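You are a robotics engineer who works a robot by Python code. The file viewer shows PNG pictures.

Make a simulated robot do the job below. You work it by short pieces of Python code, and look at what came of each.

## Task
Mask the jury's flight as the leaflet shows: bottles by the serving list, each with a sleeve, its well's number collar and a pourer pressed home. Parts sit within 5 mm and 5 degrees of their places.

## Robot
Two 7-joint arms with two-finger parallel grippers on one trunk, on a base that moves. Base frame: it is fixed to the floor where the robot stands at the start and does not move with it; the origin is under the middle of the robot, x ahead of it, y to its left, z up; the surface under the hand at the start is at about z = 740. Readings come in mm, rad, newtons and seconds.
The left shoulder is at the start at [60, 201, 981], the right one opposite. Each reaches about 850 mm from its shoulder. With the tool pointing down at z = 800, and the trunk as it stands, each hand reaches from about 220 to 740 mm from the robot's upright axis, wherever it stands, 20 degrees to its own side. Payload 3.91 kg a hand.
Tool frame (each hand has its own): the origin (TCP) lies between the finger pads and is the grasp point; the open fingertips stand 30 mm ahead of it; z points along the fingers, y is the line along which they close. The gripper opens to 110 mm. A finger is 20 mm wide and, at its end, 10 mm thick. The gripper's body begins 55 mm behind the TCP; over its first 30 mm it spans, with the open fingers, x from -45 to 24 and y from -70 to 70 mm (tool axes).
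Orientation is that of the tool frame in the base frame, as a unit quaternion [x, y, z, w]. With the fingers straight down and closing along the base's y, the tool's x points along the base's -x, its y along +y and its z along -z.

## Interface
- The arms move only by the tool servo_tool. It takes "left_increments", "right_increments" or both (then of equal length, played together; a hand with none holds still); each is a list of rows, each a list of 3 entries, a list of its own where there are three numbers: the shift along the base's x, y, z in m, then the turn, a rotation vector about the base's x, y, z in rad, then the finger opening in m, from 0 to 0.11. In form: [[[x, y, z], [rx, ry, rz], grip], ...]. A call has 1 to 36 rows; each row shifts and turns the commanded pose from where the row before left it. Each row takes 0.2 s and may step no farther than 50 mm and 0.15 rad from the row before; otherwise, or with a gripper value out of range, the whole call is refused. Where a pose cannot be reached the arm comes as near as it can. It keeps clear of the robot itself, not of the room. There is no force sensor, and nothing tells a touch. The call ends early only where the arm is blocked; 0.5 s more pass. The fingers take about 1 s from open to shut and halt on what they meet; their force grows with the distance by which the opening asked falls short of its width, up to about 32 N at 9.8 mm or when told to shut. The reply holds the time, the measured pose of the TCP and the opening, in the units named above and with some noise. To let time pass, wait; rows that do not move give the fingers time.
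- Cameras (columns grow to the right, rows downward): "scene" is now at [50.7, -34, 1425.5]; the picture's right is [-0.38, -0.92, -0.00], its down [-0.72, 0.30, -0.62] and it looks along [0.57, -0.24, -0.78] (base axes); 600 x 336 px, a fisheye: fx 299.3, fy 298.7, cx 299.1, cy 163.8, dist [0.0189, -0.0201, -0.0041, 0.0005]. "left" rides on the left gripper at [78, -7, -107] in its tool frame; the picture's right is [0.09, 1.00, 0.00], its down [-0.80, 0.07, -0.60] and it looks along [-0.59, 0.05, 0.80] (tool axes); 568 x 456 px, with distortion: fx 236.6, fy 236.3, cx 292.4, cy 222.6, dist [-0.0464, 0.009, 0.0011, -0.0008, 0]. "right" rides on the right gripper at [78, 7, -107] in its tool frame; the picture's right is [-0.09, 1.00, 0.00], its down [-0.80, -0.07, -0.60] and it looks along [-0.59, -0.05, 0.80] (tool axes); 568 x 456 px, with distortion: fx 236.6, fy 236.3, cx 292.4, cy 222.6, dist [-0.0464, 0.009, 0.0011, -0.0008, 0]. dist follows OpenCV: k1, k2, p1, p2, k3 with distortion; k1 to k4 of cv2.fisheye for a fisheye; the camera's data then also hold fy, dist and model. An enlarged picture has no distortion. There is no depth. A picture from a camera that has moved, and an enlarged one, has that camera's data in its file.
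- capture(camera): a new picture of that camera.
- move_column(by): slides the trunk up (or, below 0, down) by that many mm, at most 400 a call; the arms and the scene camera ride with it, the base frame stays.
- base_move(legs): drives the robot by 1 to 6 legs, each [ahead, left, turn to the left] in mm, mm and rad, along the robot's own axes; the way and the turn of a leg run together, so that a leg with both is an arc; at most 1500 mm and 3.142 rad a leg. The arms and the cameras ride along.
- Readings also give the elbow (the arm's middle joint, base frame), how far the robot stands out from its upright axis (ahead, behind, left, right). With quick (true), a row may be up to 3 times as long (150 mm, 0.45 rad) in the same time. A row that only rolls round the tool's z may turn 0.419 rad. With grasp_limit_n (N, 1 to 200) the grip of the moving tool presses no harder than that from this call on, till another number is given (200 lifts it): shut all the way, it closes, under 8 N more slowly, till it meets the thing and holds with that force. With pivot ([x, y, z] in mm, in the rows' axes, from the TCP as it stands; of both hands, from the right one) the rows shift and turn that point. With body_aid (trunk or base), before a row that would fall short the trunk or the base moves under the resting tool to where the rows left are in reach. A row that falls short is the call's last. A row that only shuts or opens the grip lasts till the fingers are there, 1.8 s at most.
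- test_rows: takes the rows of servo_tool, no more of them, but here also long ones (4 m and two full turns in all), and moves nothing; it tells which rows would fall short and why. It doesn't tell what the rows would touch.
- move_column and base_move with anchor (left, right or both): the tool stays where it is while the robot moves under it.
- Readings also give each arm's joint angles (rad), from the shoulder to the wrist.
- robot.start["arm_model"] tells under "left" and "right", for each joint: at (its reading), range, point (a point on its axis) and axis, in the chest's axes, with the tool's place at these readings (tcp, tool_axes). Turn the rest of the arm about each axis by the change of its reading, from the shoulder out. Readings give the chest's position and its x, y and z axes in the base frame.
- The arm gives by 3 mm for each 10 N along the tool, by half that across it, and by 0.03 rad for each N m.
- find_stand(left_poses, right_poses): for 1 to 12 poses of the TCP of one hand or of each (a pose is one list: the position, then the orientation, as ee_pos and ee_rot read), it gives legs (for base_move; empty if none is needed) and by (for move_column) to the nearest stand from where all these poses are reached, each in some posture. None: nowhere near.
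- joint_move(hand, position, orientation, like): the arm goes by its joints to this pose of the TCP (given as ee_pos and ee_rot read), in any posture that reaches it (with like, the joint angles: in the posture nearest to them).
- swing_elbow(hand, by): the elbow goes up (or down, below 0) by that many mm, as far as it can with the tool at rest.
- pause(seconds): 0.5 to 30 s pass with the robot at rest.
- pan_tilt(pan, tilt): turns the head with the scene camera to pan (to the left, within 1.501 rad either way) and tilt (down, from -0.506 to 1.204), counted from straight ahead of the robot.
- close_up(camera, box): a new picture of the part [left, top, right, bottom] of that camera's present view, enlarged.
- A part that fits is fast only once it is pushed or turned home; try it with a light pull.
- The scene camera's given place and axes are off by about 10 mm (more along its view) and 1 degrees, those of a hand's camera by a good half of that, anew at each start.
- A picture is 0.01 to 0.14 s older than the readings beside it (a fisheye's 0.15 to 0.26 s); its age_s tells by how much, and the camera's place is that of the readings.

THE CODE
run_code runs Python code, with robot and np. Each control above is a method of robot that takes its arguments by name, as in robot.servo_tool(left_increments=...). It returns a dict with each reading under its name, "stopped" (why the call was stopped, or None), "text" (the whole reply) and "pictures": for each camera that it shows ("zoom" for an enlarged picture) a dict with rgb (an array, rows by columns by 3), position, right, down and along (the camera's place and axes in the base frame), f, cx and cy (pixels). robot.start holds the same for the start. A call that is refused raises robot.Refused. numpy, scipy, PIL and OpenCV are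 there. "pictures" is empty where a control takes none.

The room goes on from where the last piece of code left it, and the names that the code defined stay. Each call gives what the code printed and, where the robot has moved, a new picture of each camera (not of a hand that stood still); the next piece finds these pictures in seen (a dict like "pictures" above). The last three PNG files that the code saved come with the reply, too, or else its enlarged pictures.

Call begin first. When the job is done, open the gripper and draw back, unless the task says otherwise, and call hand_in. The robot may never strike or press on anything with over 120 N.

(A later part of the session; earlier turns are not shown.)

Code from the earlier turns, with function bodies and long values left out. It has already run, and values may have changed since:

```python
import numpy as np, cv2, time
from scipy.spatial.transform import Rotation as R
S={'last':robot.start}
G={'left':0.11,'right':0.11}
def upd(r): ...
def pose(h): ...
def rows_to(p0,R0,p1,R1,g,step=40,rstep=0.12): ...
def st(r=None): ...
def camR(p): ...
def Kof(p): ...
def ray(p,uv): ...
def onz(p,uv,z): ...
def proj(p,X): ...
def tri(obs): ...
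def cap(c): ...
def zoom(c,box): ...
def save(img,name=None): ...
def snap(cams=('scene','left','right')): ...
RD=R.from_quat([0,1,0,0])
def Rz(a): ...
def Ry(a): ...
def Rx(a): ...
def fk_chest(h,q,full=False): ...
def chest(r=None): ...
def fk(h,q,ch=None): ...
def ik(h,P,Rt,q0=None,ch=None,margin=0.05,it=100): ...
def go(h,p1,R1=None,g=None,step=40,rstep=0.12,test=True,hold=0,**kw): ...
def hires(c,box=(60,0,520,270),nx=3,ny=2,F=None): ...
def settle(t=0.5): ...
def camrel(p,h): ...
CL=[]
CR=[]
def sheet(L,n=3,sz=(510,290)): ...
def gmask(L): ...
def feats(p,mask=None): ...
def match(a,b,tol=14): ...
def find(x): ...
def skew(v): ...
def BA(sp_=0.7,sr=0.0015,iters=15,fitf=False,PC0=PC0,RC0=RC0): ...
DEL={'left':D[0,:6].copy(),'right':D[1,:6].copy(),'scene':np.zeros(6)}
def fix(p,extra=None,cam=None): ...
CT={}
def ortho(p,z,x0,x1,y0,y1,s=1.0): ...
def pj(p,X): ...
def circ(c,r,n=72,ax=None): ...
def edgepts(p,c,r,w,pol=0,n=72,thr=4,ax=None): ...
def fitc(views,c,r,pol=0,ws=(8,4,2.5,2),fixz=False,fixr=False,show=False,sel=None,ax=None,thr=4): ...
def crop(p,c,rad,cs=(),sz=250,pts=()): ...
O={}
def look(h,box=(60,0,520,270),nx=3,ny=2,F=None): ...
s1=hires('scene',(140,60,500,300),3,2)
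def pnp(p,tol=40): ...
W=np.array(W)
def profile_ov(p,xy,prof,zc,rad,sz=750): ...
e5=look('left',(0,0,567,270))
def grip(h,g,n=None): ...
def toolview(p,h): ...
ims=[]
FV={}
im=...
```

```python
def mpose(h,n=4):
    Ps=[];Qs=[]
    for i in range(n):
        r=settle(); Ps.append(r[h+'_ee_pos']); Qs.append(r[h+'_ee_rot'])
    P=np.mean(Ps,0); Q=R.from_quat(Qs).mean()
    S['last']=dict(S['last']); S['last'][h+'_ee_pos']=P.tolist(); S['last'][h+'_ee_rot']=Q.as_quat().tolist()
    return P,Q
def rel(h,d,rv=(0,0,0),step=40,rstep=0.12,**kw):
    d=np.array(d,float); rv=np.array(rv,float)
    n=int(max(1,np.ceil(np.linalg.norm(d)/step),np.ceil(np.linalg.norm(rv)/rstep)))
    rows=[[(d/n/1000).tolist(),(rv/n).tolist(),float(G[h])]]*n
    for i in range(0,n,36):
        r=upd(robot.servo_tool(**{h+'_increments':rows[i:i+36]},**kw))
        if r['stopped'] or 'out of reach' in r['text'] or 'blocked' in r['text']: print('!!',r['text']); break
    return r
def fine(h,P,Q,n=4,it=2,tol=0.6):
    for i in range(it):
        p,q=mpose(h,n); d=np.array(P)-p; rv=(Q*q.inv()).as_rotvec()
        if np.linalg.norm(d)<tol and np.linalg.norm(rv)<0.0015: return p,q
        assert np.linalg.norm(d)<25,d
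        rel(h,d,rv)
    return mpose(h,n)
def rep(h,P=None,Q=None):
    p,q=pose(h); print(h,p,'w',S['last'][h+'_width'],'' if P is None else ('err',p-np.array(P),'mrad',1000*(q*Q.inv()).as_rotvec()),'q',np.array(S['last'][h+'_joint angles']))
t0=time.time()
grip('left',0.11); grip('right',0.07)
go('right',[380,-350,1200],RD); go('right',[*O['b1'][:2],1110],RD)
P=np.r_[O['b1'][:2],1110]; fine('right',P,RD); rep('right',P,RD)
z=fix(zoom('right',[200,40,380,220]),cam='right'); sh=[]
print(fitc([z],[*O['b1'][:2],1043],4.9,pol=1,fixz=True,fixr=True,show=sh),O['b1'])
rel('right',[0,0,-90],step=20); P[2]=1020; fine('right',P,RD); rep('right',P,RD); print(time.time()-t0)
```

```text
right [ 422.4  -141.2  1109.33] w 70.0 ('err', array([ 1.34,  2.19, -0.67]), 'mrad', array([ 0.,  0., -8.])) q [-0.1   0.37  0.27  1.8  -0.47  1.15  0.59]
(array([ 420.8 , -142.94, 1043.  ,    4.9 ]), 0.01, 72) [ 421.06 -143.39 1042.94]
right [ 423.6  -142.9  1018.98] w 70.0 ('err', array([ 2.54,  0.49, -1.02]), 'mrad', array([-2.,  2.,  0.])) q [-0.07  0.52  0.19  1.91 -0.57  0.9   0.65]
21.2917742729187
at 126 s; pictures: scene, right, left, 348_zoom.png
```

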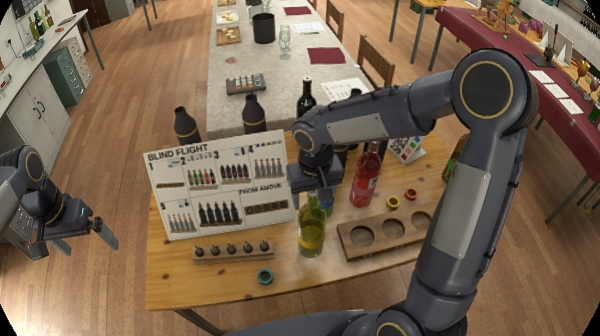

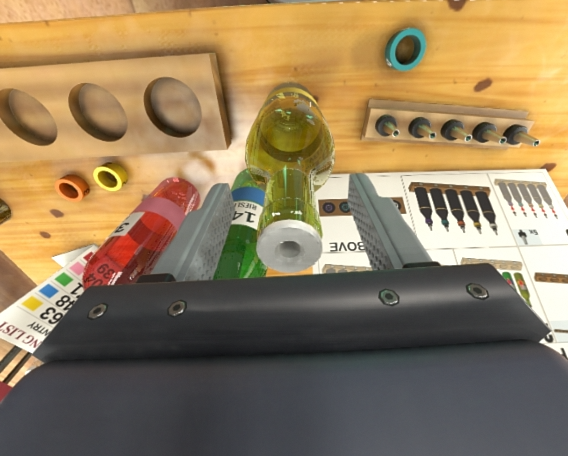

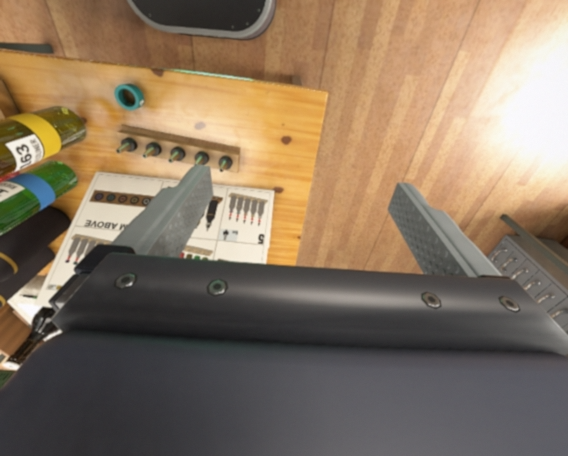

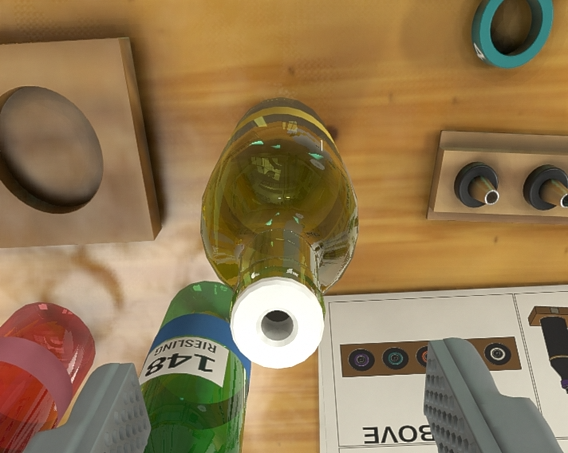

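```python
def capt(h,guess,show=None):
    # cap in tool frame from the hand camera; tool z = down
    z=fix(zoom(h,[240,200,340,290]),cam=h); tv=toolview(z,h)
    f=fitc([tv],guess,4.9,pol=1,ws=(25,12,5,3),fixr=True,fixz=True,show=show if show is not None else False)
    return f
sh=[]; g=[2.5,-0.5,-24]
for d in [(0,0,0),(0,0,0),(-1,0,0),(-1,0,0),(-1,0,0),(-1,0,0),(1,0,0),(1,0,0),(0,1,0),(0,1,0),(0,-1,0),(0,-1,0),(0,0,0)]:
    r=rel('right',d); p0=np.array(r['right_ee_pos']); p,q=mpose('right',3); f=capt('right',g,sh); g=f[0][:3]
    print(d,p0-P,p-P,1000*(q*RD.inv()).as_rotvec(),f[0][:2],f[1],np.array(S['last']['right_joint angles']))
sheet(sh,7,(200,200))
```

```text
(0, 0, 0) [ 2.54  0.49 -1.  ] [ 2.54  0.49 -1.  ] [-2.  2.  0.] [2.86 0.52] 0.22 [-0.07  0.52  0.19  1.91 -0.57  0.9   0.65]
(0, 0, 0) [ 2.54  0.49 -1.  ] [ 2.54  0.49 -1.  ] [-2.  2.  0.] [2.85 0.52] 0.22 [-0.07  0.52  0.19  1.91 -0.57  0.9   0.65]
(-1, 0, 0) [-0.26  0.29 -0.4 ] [-0.22  0.19 -0.4 ] [-2.  2.  0.] [1.18 0.61] 0.27 [-0.07  0.52  0.19  1.92 -0.57  0.89  0.65]
(-1, 0, 0) [ 0.14  0.89 -0.4 ] [ 0.14  0.85 -0.5 ] [-2.  2.  0.] [-0.25 -0.23] 0.25 [-0.08  0.52  0.19  1.92 -0.57  0.89  0.65]
(-1, 0, 0) [-1.66 -0.01 -1.1 ] [-1.56  0.09 -1.07] [-2.  2.  0.] [-1.05 -0.07] 0.27 [-0.08  0.52  0.19  1.92 -0.57  0.89  0.65]
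(-1, 0, 0) [-3.56  0.39 -0.8 ] [-3.36  0.49 -0.7 ] [-2.  2.  0.] [-1.84  0.12] 0.16 [-0.08  0.51  0.19  1.93 -0.57  0.89  0.65]
(1, 0, 0) [-1.36 -0.21  0.3 ] [-1.36 -0.21  0.3 ] [-2.  2.  0.] [-1.34 -0.27] 0.29 [-0.08  0.52  0.19  1.92 -0.57  0.89  0.65]
(1, 0, 0) [-0.66  1.49 -0.5 ] [-0.62  1.29 -0.43] [-2.  2.  0.] [-0.05 -0.64] 0.29 [-0.08  0.52  0.19  1.92 -0.57  0.89  0.65]
(0, 1, 0) [-0.66  1.89 -0.1 ] [-0.56  1.89  0.  ] [-2.  2.  0.] [ 0.35 -1.18] 0.25 [-0.08  0.52  0.19  1.92 -0.57  0.89  0.65]
(0, 1, 0) [-1.46  2.19 -1.2 ] [-1.36  2.25 -1.3 ] [-2.  2.  0.] [-0.65 -2.52] 0.23 [-0.08  0.52  0.19  1.92 -0.57  0.89  0.66]
(0, -1, 0) [-0.86  1.09 -1.7 ] [-0.86  1.09 -1.77] [-2.  2.  0.] [-0.73 -1.12] 0.17 [-0.08  0.52  0.19  1.92 -0.57  0.89  0.65]
(0, -1, 0) [-0.86  1.09 -1.8 ] [-0.86  1.09 -1.8 ] [-2.  2.  0.] [-0.73 -1.12] 0.2 [-0.08  0.52  0.19  1.92 -0.57  0.89  0.65]
(0, 0, 0) [-0.86  1.09 -1.8 ] [-0.86  1.09 -1.77] [-2.  2.  0.] [-0.73 -1.13] 0.15 [-0.08  0.52  0.19  1.92 -0.57  0.89  0.65]
at 151 s; pictures: scene, right, im0020.png
```

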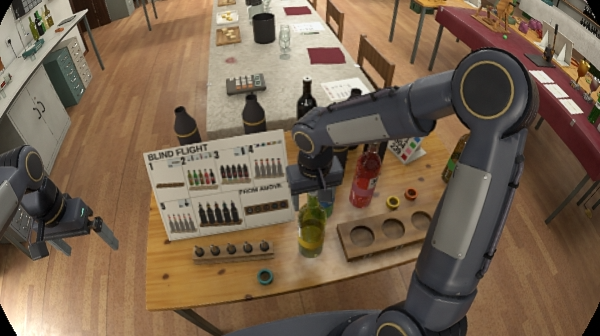

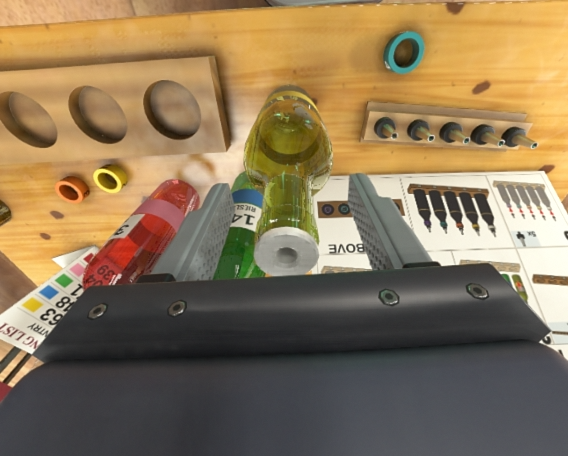

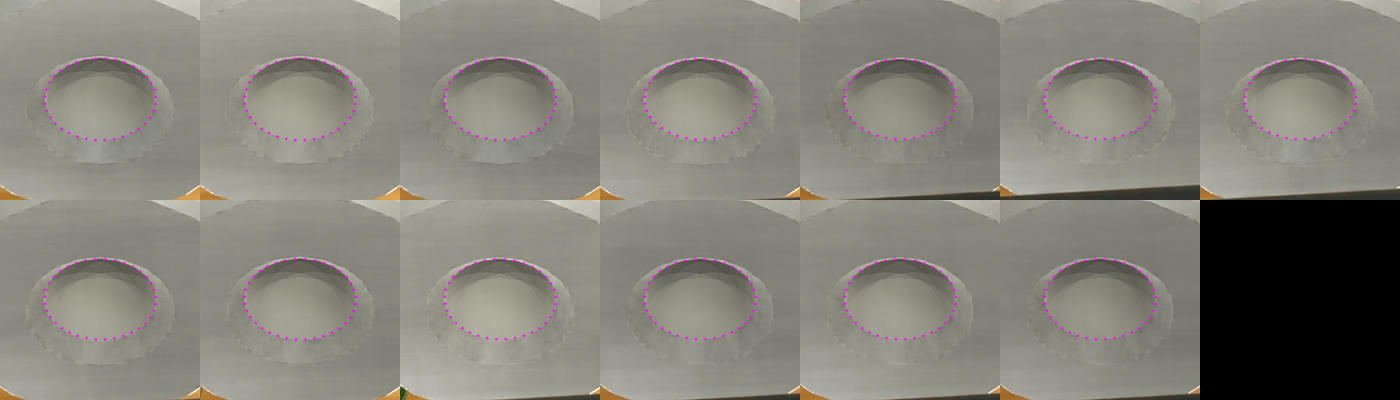

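```python
def mpose(h,n=1):
    r=S['last']; return pose(h)
rel('right',[0.7,-1.0,1.0],[0.002,-0.002,0]); f=capt('right',[0,0,-23.5]); print(f); rep('right',P,RD)
zA=fix(zoom('right',[230,60,350,160]),cam='right')
grip('right',0.036); grip('right',0.0,n=200); settle(); rep('right',P,RD); print(capt('right',[0,0,-23.5]))
zB=fix(zoom('right',[230,60,350,160]),cam='right')
rel('right',[0,0,10],step=5); rel('right',[0,0,45],step=15); settle(1); P[2]+=55; rep('right',P,RD); print(capt('right',[0,0,-23.5]))
zC=fix(zoom('right',[230,60,350,160]),cam='right')
save(np.hstack([crop(toolview(z,'right'),[10,0,270],60,[([0,0,276],36.7),([0,0,217],36.9),([0,0,186],36.9)],500) for z in (zA,zB,zC)]))
```

```text
(array([  0.64,   1.3 , -23.5 ,   4.9 ]), 0.22, 40)
right [ 421.3 -142.8 1020.3] w 70.0 ('err', array([0.24, 0.59, 0.3 ]), 'mrad', array([6., 2., 4.])) q [-0.07  0.51  0.19  1.92 -0.56  0.89  0.64]
right [ 420.  -144.  1019.9] w 29.7 ('err', array([-1.06, -0.61, -0.1 ]), 'mrad', array([ 4., -6.,  2.])) q [-0.07  0.51  0.19  1.92 -0.57  0.88  0.65]
(array([  0.1 ,   0.49, -23.5 ,   4.9 ]), 0.26, 39)
right [ 421.2 -143.5 1075.9] w 29.7 ('err', array([ 0.14, -0.11,  0.9 ]), 'mrad', array([ 2., -4.,  2.])) q [-0.09  0.41  0.23  1.86 -0.49  1.04  0.59]
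(array([  0.12,   0.44, -23.5 ,   4.9 ]), 0.23, 58)
at 157 s; pictures: scene, right, im0021.png
```

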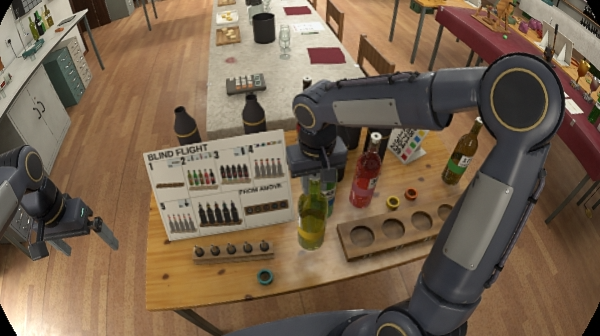

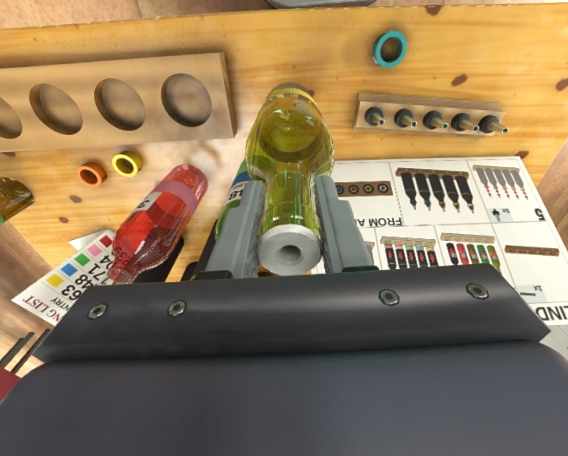

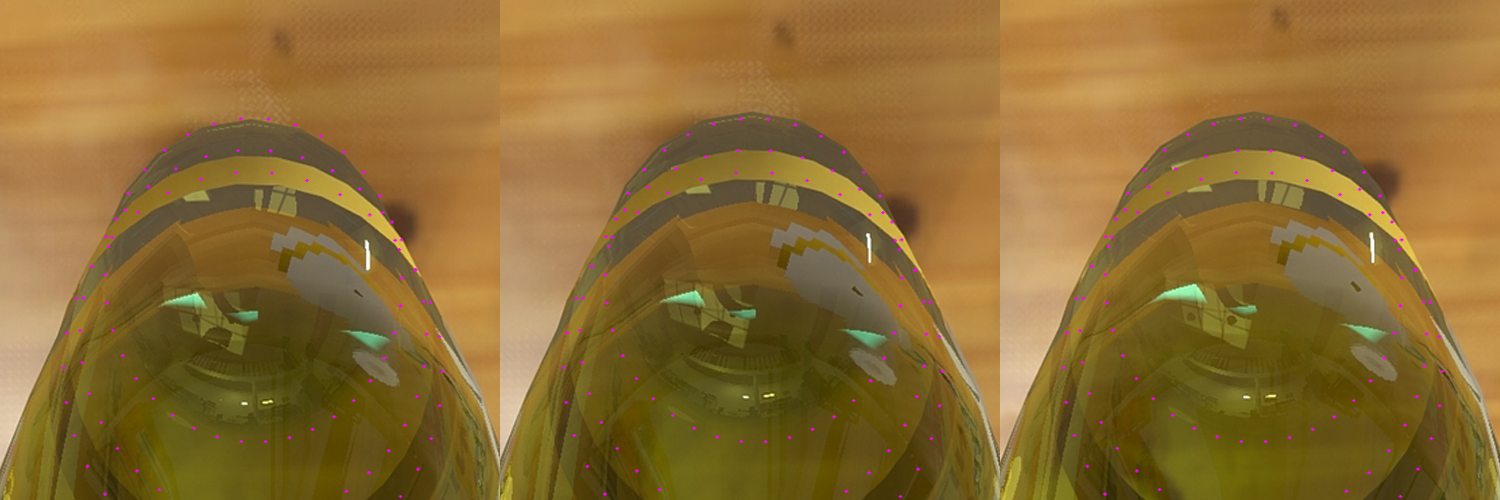

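```python
def toolpose(p,h):
    # tool pose implied by this picture's (corrected) camera pose
    Rt=camR(p)@CT[h][1].T; return p['position']-Rt@CT[h][0],Rt
def arcsel(center_deg,half,n=72):
    a=np.arange(n)*360/n; return np.abs((a-center_deg+180)%360-180)<=half
def camdir(p,c):
    d=p['position']-np.array(c); return np.degrees(np.arctan2(d[1],d[0]))
def zbox(h,pts,m=12):
    p=fix(cap(h),cam=h); uv=pj(p,pts); lo=uv.min(0)-m; hi=uv.max(0)+m; H,W_=p['rgb'].shape[:2]
    return fix(zoom(h,[max(0,lo[0]),max(0,lo[1]),min(W_-1,hi[0]),min(H-1,hi[1])]),cam=h)
tgt=np.r_[W[0][0]+1.2,W[0][1]+0.3,1075]
go('right',tgt,RD,step=15); rel('right',[0,0,-13],step=10); settle(1); rep('right',tgt,RD)
z=zbox('right',np.vstack([circ(W[0],40),circ(W[1],40)])); p,Rt=toolpose(z,'right'); print(p)
bot=p+Rt@[0,0,276]; sh=[]
sel=arcsel(camdir(z,bot),50)
f1=fitc([z],W[1],38.2,pol=1,fixz=True,fixr=True,ws=(6,3,2),show=sh); print('w2',f1[0][:2]-W[1][:2],f1)
f2=fitc([z],bot,36.7,pol=0,fixz=True,fixr=True,sel=sel,ws=(4,3,2),show=sh); print('bottom',f2[0][:2]-W[0][:2],f2)
zs=zbox('scene',np.vstack([circ(W[0],45),circ(W[0]+[0,0,70],45)]),4)
save(np.hstack([crop(z,W[0],55,[(W[0],38.2)],600),crop(zs,W[0]+[0,0,20],70,[(W[0],38.2),(f2[0][:3],36.7)],600)])); sheet(sh,2,(400,400))
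```

```text
right [ 400.1 -301.6 1060.8] w 29.7 ('err', array([ -1.6 ,  -0.99, -14.2 ]), 'mrad', array([ 2., -2.,  0.])) q [ 0.23  0.25  0.1   1.92 -0.45  0.97  0.12]
[ 400.4  -301.65 1061.55]
w2 [-0.77  0.08] (array([ 395.68, -406.84,  774.36,   38.2 ]), 0.5, 70)
bottom [-0.57  0.46] (array([ 399.94, -300.45,  785.55,   36.7 ]), 0.28, 19)
at 161 s; pictures: scene, right, im0022.png, im0023.png
```

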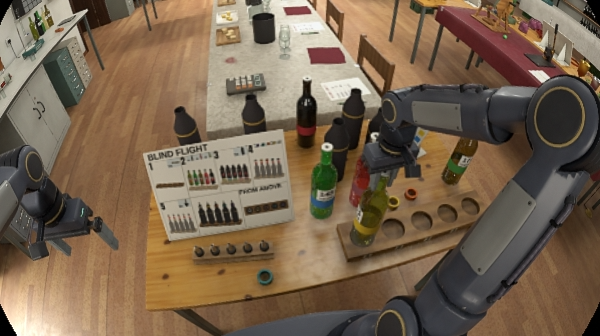

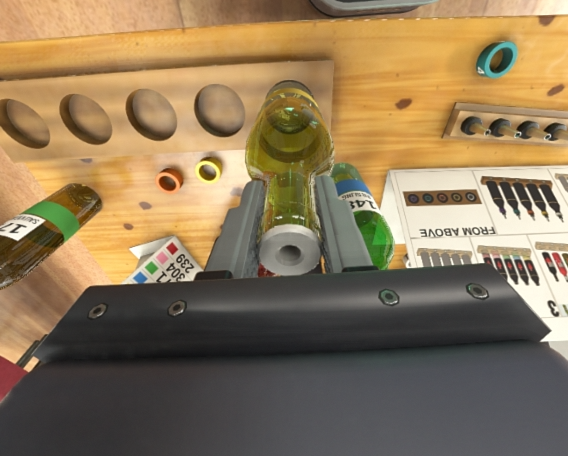

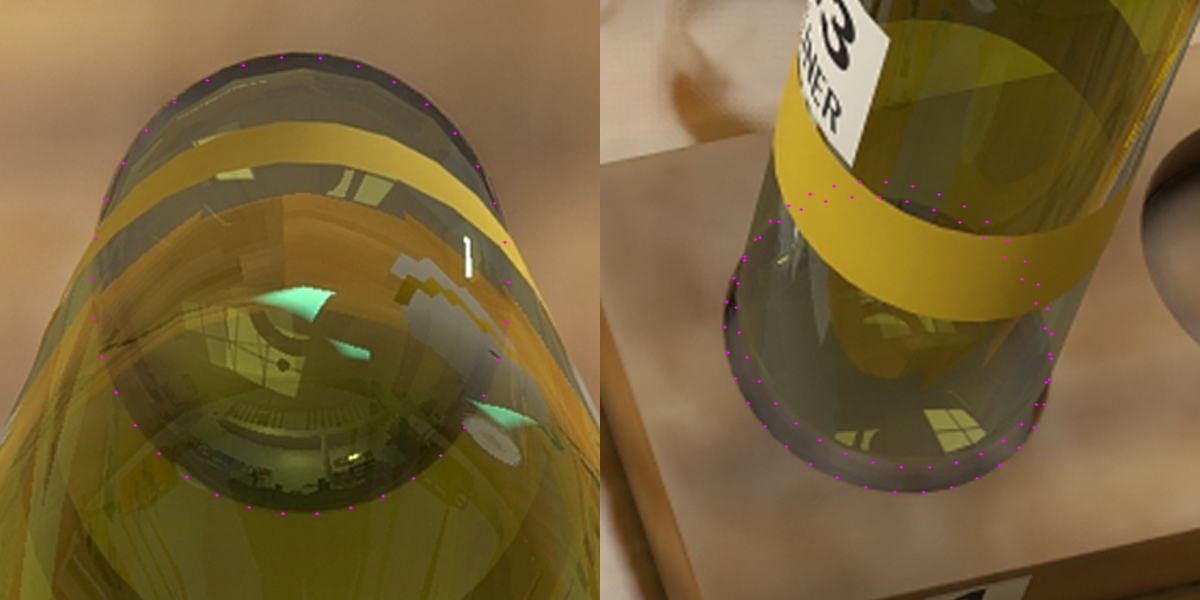

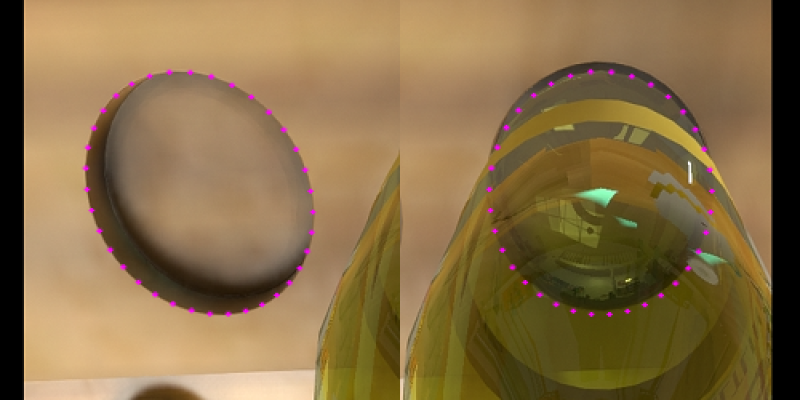

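```python
sh=[]
for zf in (748,751,754,757):
    sh.append(crop(z,W[1]+[*(f1[0][:2]-W[1][:2]),0],55,[([*f1[0][:2],zf],38.2)],380))
for zf in (748,751,754,757):
    sh.append(crop(s1,W[4],55,[([*W[4][:2],zf],38.2)],380))
sheet(sh,4,(380,380))
rel('right',[0,0,-18],step=3); settle(); rep('right',tgt,RD); print(capt('right',[0,0,-23.5]))
```

```text
right [ 400.7 -302.2 1042.1] w 29.7 ('err', array([ -1.  ,  -1.59, -32.9 ]), 'mrad', array([ 4., -4.,  0.])) q [ 0.24  0.29  0.09  1.93 -0.47  0.92  0.13]
(array([  0.13,   0.42, -23.5 ,   4.9 ]), 0.25, 58)
at 163 s; pictures: scene, right, im0024.png
```

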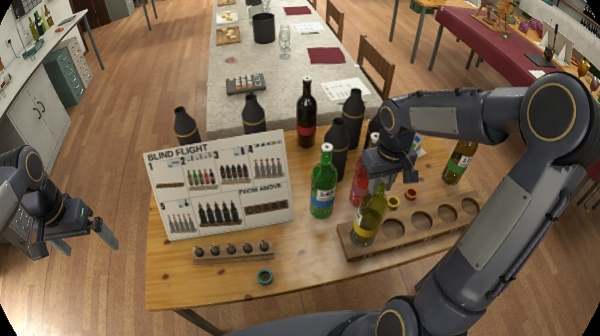

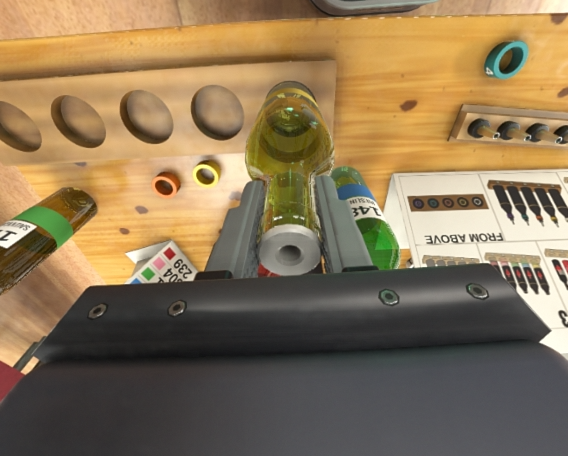

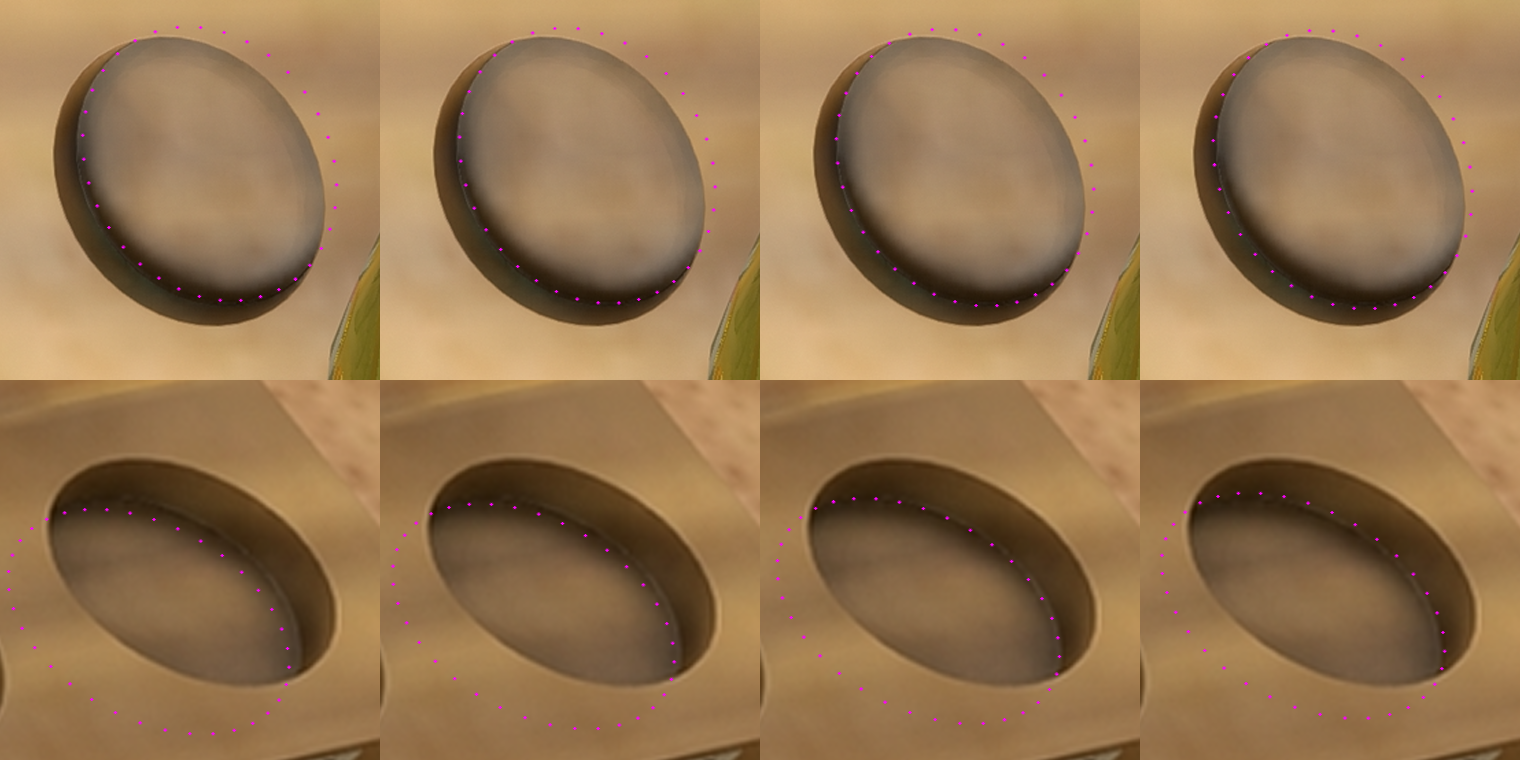

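```python
rel('right',[0,0.3,-8.5],step=3); settle(); rep('right',tgt,RD); print(capt('right',[0,0,-23.5]))
grip('right',0.036); grip('right',0.07); settle(); rep('right',tgt,RD); print(capt('right',[0,0,-23.5]))
rel('right',[0,0,90],step=25); settle()
z=zbox('right',circ([*W[0][:2],1057],30)); sh=[]
print(fitc([z],[*W[0][:2],1057.2],4.9,pol=1,fixr=True,fixz=True,show=sh,ws=(15,8,4,2)),W[0])
print(fitc([z],[*W[0][:2],1057.8],14.3,pol=-1,fixr=True,show=sh,ws=(15,8,4,2)),W[0]); sheet(sh,2,(300,300))
```

```text
right [ 401.5 -300.3 1035.8] w 29.7 ('err', array([ -0.2 ,   0.31, -39.2 ]), 'mrad', array([ 4., -4.,  0.])) q [ 0.24  0.3   0.08  1.94 -0.48  0.89  0.13]
(array([  0.13,   0.42, -23.5 ,   4.9 ]), 0.24, 58)
right [ 403.1 -300.9 1034.2] w 70.2 ('err', array([  1.4 ,  -0.29, -40.8 ]), 'mrad', array([ 4., -2.,  0.])) q [ 0.24  0.3   0.08  1.94 -0.48  0.9   0.14]
(array([  2.22,   0.76, -23.5 ,   4.9 ]), 0.66, 67)
(array([ 401.51, -300.45, 1057.2 ,    4.9 ]), 0.25, 72) [ 400.5  -300.91  774.28]
(array([ 399.31, -300.33, 1061.73,   14.3 ]), 0.55, 51) [ 400.5  -300.91  774.28]
at 170 s; pictures: scene, right, im0025.png
```

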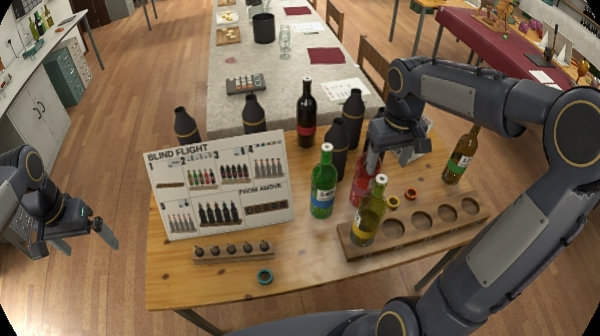

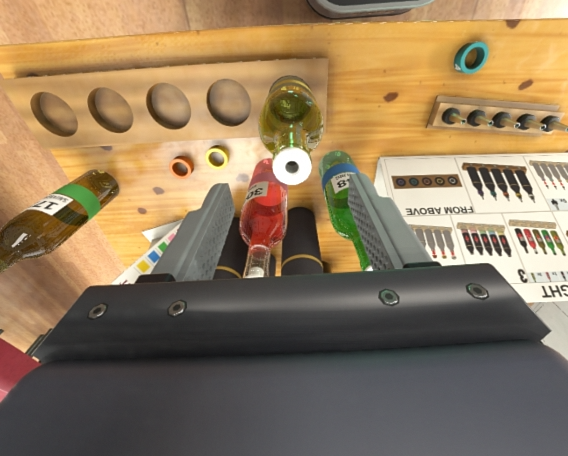

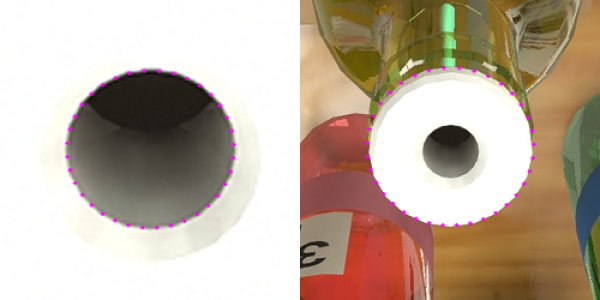

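```python
def capw(h,guess,ws=(20,10,5,3),show=False):
    # cap hole centre in base axes, relative to the TCP, both from one picture
    z=zbox(h,circ(guess,18),6); p,Rt=toolpose(z,h)
    f=fitc([z],guess,4.9,pol=1,fixr=True,fixz=True,show=show,ws=ws,thr=2)
    return f[0][:3],p,Rt,f[1:]
def path(h,pts,Q=None,step=25,test=True):
    p0,R0=pose(h); rows=[]
    for pt in pts:
        Q1=pt[1] if isinstance(pt,tuple) else (Q if Q is not None else R0); p1=np.array(pt[0] if isinstance(pt,tuple) else pt,float)
        rows+=rows_to(p0,R0,p1,Q1,G[h],step,0.1); p0,R0=p1,Q1
    assert len(rows)<=36,len(rows)
    t=robot.test_rows(**{h+'_increments':rows})['text']
    if 'every row is in reach' not in t: raise RuntimeError(t)
    r=upd(robot.servo_tool(**{h+'_increments':rows}))
    if r['stopped'] or 'out of reach' in r['text'] or 'blocked' in r['text']: raise RuntimeError(r['text'])
    return r
def pick_bottle(h,xy,Q,sh):
    top=np.r_[xy[:2],1043.2]
    c_,p,Rt,q=capw(h,top,show=sh); print('hover cap',c_,'tcp',p,q); assert q[0]<0.8 and q[1]>35
    top[:2]=c_[:2]
    rel(h,np.r_[c_[:2],1020]-p,(Q*R.from_matrix(Rt).inv()).as_rotvec(),step=20); settle()
    for i in range(3):
        c_,p,Rt,q=capw(h,top,show=sh); d=np.r_[c_[:2],1020]-p; print('low',d,q)
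        if np.abs(d[:2]).max()<1.0: break
        assert np.abs(d).max()<6; rel(h,d); settle()
    grip(h,0.036); grip(h,0.0,n=200); settle(); rep(h)
    assert 27<S['last'][h+'_width']<32
    rel(h,[0,0,10],step=5); rel(h,[0,0,45],step=15); settle()
def over_well(h,k,sh,zb=None,Q=None):
    z=zbox(h,circ(W[k],48),4); p,Rt=toolpose(z,h); bot=p+Rt@HB[h]
    sel=arcsel(camdir(z,bot),50)
    f2=fitc([z],bot,36.7,pol=0,fixz=True,fixr=True,sel=sel,ws=(6,4,2))
    f1=fitc([z],W[k],38.2,pol=1,fixz=True,fixr=True,sel=sel,ws=(6,4,2))
    print('tcp',p,'pred bot',bot,'bottom',f2,'well',f1,'W',W[k],'=> move',f1[0][:2]-f2[0][:2],'by map',W[k][:2]-f2[0][:2])
    sh.append(crop(z,W[k],55,[],500)); sh.append(crop(z,W[k],55,[(f1[0][:3],38.2),(f2[0][:3],36.7)],500))
    zs=zbox('scene',np.vstack([circ(W[k],45),circ(W[k]+[0,0,70],45)]),4); sh.append(crop(zs,W[k]+[0,0,15],65,[(W[k],38.2)],500))
    return f1[0][:2]-f2[0][:2]
HB={'right':np.array([0,0,276.]),'left':np.array([0,0,276.])}
sh=[]
path('right',[[*O['b2'][:2],1115]],RD); settle()
pick_bottle('right',O['b2'],RD,sh)
path('right',[[*O['b2'][:2],1275],[500,-290,1280],[445,-380,1280],[*W[1][:2],1275],[*W[1][:2],1075]],RD,step=25); rel('right',[0,0,-13],step=7); settle(1)
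d=over_well('right',1,sh); sheet(sh[-3:],3,(500,500))
```

```text
hover cap [ 541.33 -215.41 1043.2 ] tcp [ 538.91 -214.75 1117.77] (0.47, 72)
low [-0.63  0.83 -0.61] (0.31, 40)
right [ 542.4 -214.1 1020.3] w 29.5  q [ 0.06  0.71  0.15  1.45 -0.52  1.07  0.33]
tcp [ 395.03 -407.55 1062.33] pred bot [ 395.09 -408.3   786.33] bottom (array([ 393.93, -408.24,  786.33,   36.7 ]), 0.27, 11) well (array([ 395.42, -406.64,  774.36,   38.2 ]), 0.24, 20) W [ 396.44 -406.92  774.36] => move [1.49 1.6 ] by map [2.51 1.32]
at 187 s; pictures: scene, right, im0026.png
```

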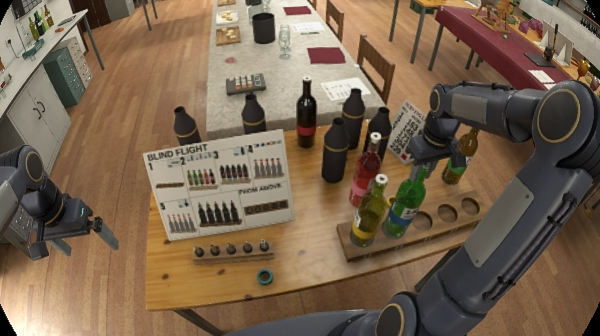

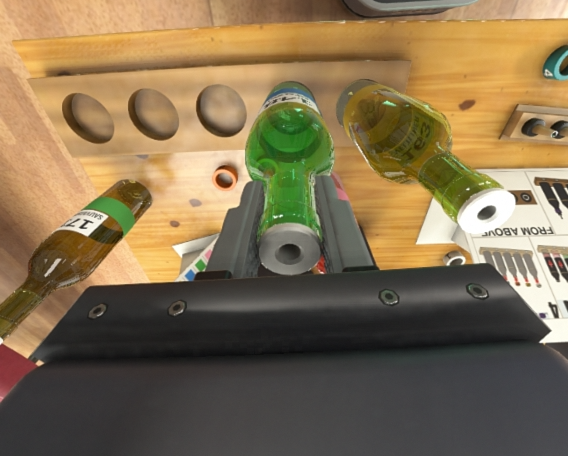

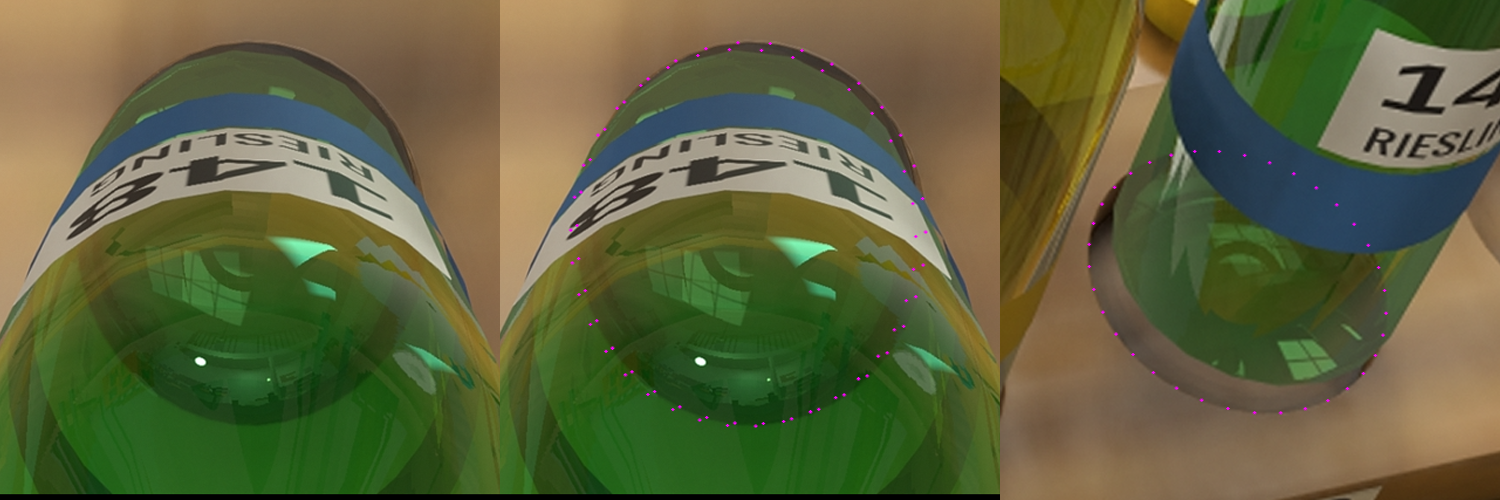

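```python
def capin(h):
    z=fix(zoom(h,[240,200,340,290]),cam=h); return fitc([toolview(z,h)],[0,0,-23.5],4.9,pol=1,ws=(25,12,5,3),fixr=True,fixz=True,thr=2)
def lower_bottle(h,k,sh):
    c0=capin(h); p,_=pose(h)
    rel(h,[0,0,1043-p[2]],step=3); settle(); c1=capin(h); rep(h); print(c0,c1)
    assert np.abs(c1[0]-c0[0]).max()<0.7 and pose(h)[0][2]<1046
    p,_=pose(h); rel(h,[0,0,1033.5-p[2]],step=3); settle(); rep(h); print(capin(h))
    grip(h,0.036); grip(h,0.07); settle(); rel(h,[0,0,90],step=25); settle()
    print('placed',capw(h,np.r_[W[k][:2],1057.2],show=sh)[0]-np.r_[W[k][:2],0])
sh=[]
rel('right',[1.7,1.6,0]); settle(); d=over_well('right',1,sh)
if np.abs(d).max()<1.0: lower_bottle('right',1,sh)
sheet(sh,4,(380,380))
```

```text
tcp [ 396.98 -405.44 1061.92] pred bot [ 397.71 -406.    785.92] bottom (array([ 397.06, -405.4 ,  785.92,   36.7 ]), 0.37, 15) well (array([ 396.26, -406.54,  774.36,   38.2 ]), 0.21, 20) W [ 396.44 -406.92  774.36] => move [-0.8  -1.14] by map [-0.62 -1.52]
at 188 s; pictures: scene, im0027.png
```

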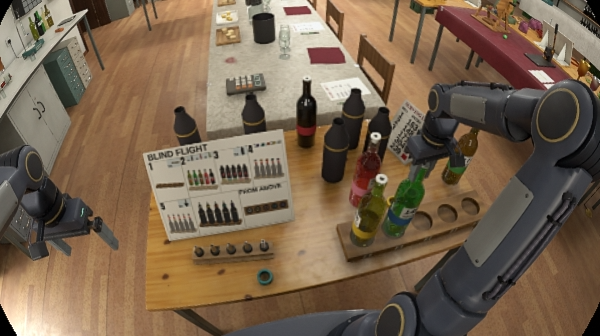

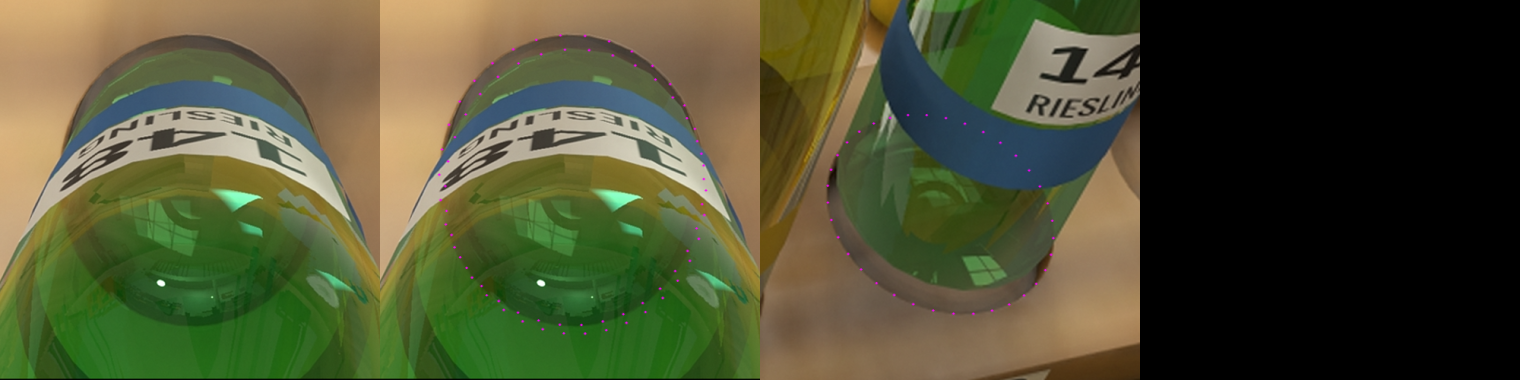

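```python
def align_well(h,k,d,tol=0.9):
    for i in range(6):
        assert np.abs(d).max()<6
        rel(h,[*(0.65*d),0]); settle(); sh=[]; d=over_well(h,k,sh)
        if np.linalg.norm(d)<tol: return True,sh
    return False,sh
ok,sh=align_well('right',1,d)
if ok: lower_bottle('right',1,sh)
sheet(sh,4,(380,380))
```

```text
tcp [ 397.17 -405.94 1062.31] pred bot [ 397.89 -406.47  786.31] bottom (array([ 397.58, -405.33,  786.31,   36.7 ]), 0.31, 13) well (array([ 396.27, -406.51,  774.36,   38.2 ]), 0.23, 20) W [ 396.44 -406.92  774.36] => move [-1.31 -1.19] by map [-1.14 -1.59]
tcp [ 395.84 -407.97 1064.94] pred bot [ 396.68 -408.32  788.95] bottom (array([ 396.01, -407.75,  788.95,   36.7 ]), 0.57, 17) well (array([ 396.2 , -407.25,  774.36,   38.2 ]), 0.24, 19) W [ 396.44 -406.92  774.36] => move [0.19 0.5 ] by map [0.43 0.83]
right [ 395.4 -406.5 1040.8] w 29.5  q [ 0.47  0.29  0.04  1.8  -0.41  0.94 -0.21]
(array([  0.92,   0.41, -23.5 ,   4.9 ]), 0.24, 55) (array([  0.92,   0.4 , -23.5 ,   4.9 ]), 0.23, 61)
right [ 397.1 -407.8 1034. ] w 29.5  q [ 0.47  0.31  0.03  1.8  -0.41  0.92 -0.22]
(array([  0.93,   0.4 , -23.5 ,   4.9 ]), 0.22, 60)
placed [   0.03   -2.14 1057.2 ]
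at 198 s; pictures: scene, right, im0028.png
```

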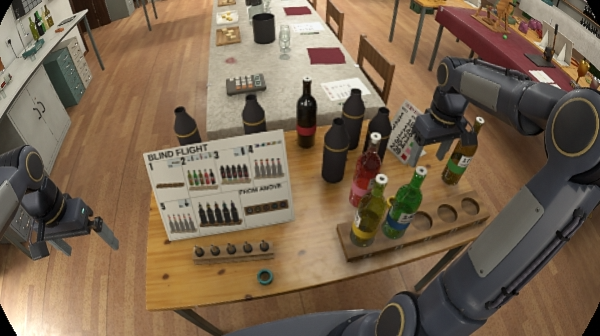

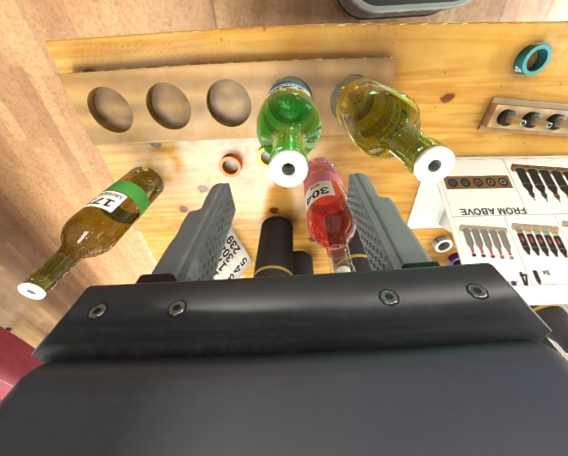

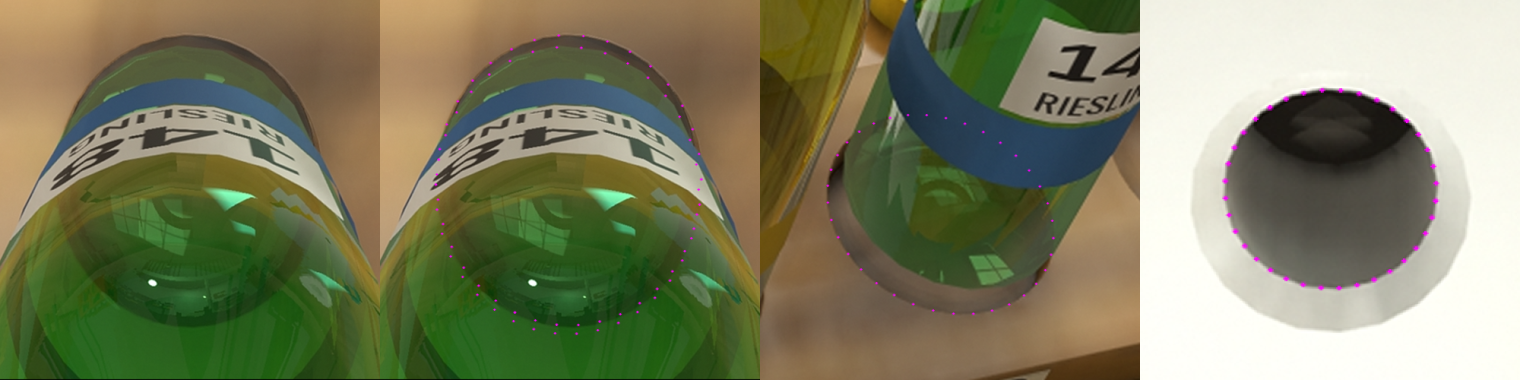

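```python
for v,uv in [(CR[3],(1290,700)),(CR[3],(1330,520))]:
    print(v['position'],[onz(v,uv,z_) for z_ in (900,1000,1100,1200)])
ims=[]
for v in (CL[6],CL[9],CR[7],CR[3]):
    im=v['rgb'].copy()
    for x_ in (50,100,150):
        for z_ in range(800,1300,100):
            q=pj(v,[x_,0,z_])[0]; cv2.circle(im,tuple(int(t) for t in q),4,(0,255,0),-1); cv2.putText(im,f'{x_},{z_}',(int(q[0])+3,int(q[1])),0,0.6,(255,255,0),2)
    ims.append(im)
sheet(ims,2,(765,434))
path('right',[[400,-410,1200]],RD)
r=upd(robot.base_move(legs=[[50,-250,0]])); print(r['text'])
upd(robot.pan_tilt(pan=-0.15,tilt=0.9));
```

```text
[ 459.17 -320.22 1290.36] [array([175.51,  46.59, 900.  ]), array([ 248.17,  -47.38, 1000.  ]), array([ 320.84, -141.35, 1100.  ]), array([ 393.51, -235.31, 1200.  ])]
[ 459.17 -320.22 1290.36] [array([176.89, -88.13, 900.  ]), array([ 249.2 , -147.58, 1000.  ]), array([ 321.51, -207.04, 1100.  ]), array([ 393.83, -266.5 , 1200.  ])]
clock: 201.8
left_ee_pos: [383.5, 75.1, 1150.7]
left_ee_rot: [0.005, 1.0, 0.004, 0.0]
left_width: 109.4
left_joint angles: [0.044, -0.073, -0.119, 1.944, -0.382, 1.234, -0.044]
left_elbow: [90.0, 67.3, 1462.5]
right_ee_pos: [443.1, -665.4, 1205.4]
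right_ee_rot: [0.005, 1.0, -0.001, 0.0]
right_width: 69.7
right_joint angles: [0.375, 0.117, 0.084, 1.492, -0.347, 1.435, -0.26]
right_elbow: [146.0, -581.0, 1455.2]
trunk travel left (down, up): [-586.0, 4.0]
robot x, y, heading: [49.4, -253.7, -0.009]
stands out: [442.0, 287.0, 399.0, 467.0]
chest position: [51.9, -250.8, 1141.7]
chest axes: [[1.0, -0.0069, -0.0012], [0.0069, 1.0, 0.0005], [0.0012, -0.0005, 1.0]]
head pan, tilt: [-0.248, 0.852]
at 203 s; pictures: scene, right, left, im0029.png
```

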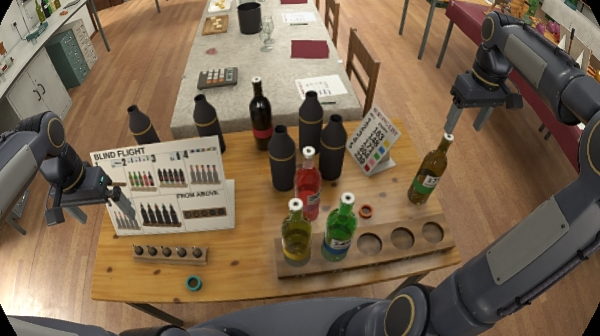

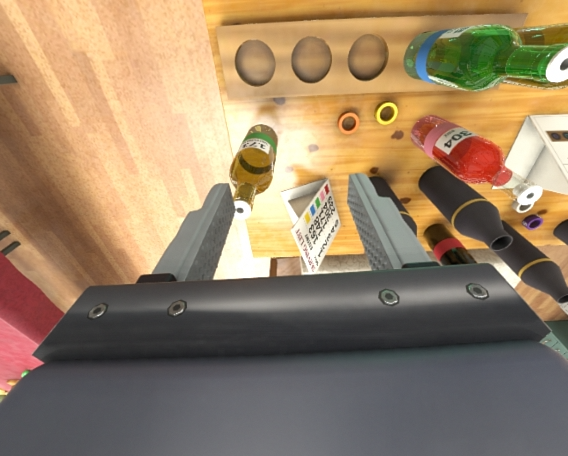

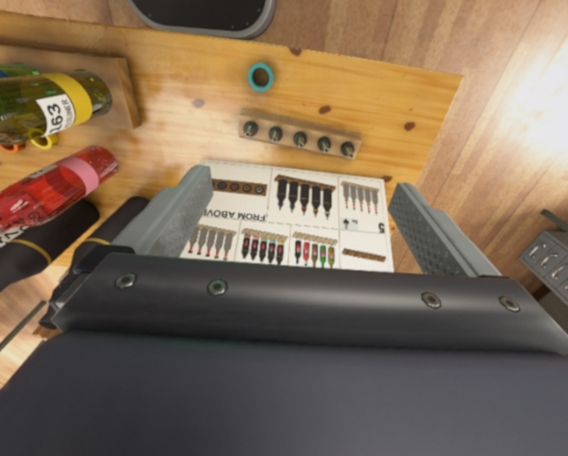

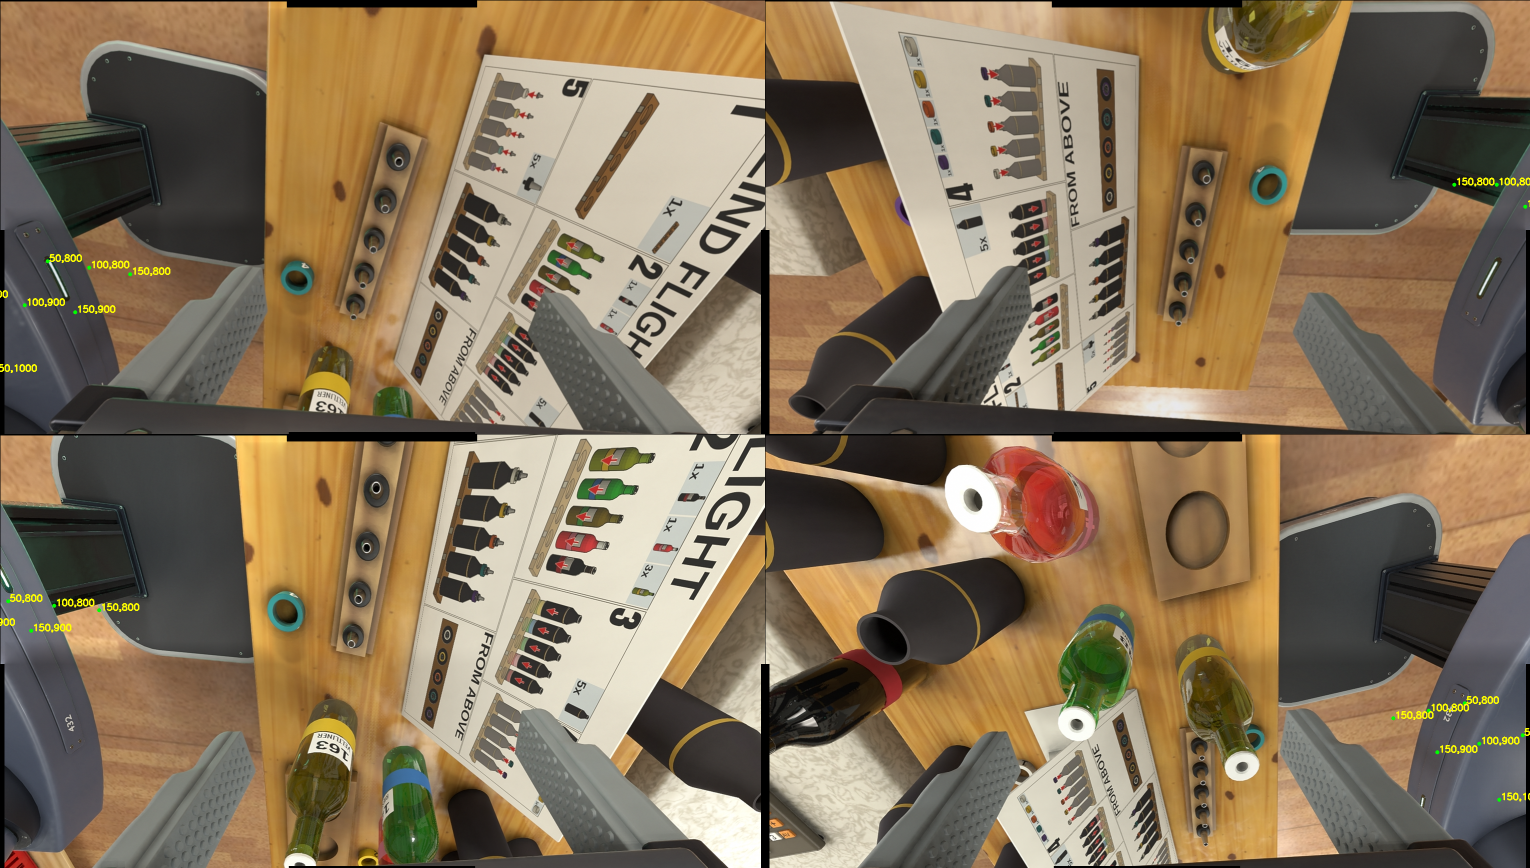

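```python
e6=look('right')
for k in (2,3,4): f=fitc([e6],W[k],38.2,pol=1,fixz=True,fixr=True,ws=(14,8,3,2)); print(k,f[0][:2]-W[k][:2],f[1:])
f=fitc([e6],O['b3'],4.9,pol=1,fixz=True,fixr=True,ws=(14,8,3,2)); print(f[0][:3]-O['b3'],f)
l6=look('left'); d,*k=pnp(l6); print(d-DEL['left'],1000*(d-DEL['left'])[3:],k)
```

```text
2 [-0.83  1.21] (0.23, 72)
3 [-1.    1.19] (0.13, 72)
4 [-1.14  1.02] (0.03, 72)
[-1.21  0.53  0.  ] (array([ 535.99, -738.11, 1043.94,    4.9 ]), 0.24, 72)
[ 0.65 -0.04  0.19 -0.    0.    0.  ] [-0.05  1.09  0.18] [np.int64(233), 351]
at 203 s; pictures: 542_zoom.png, 543_zoom.png, 544_zoom.png
```

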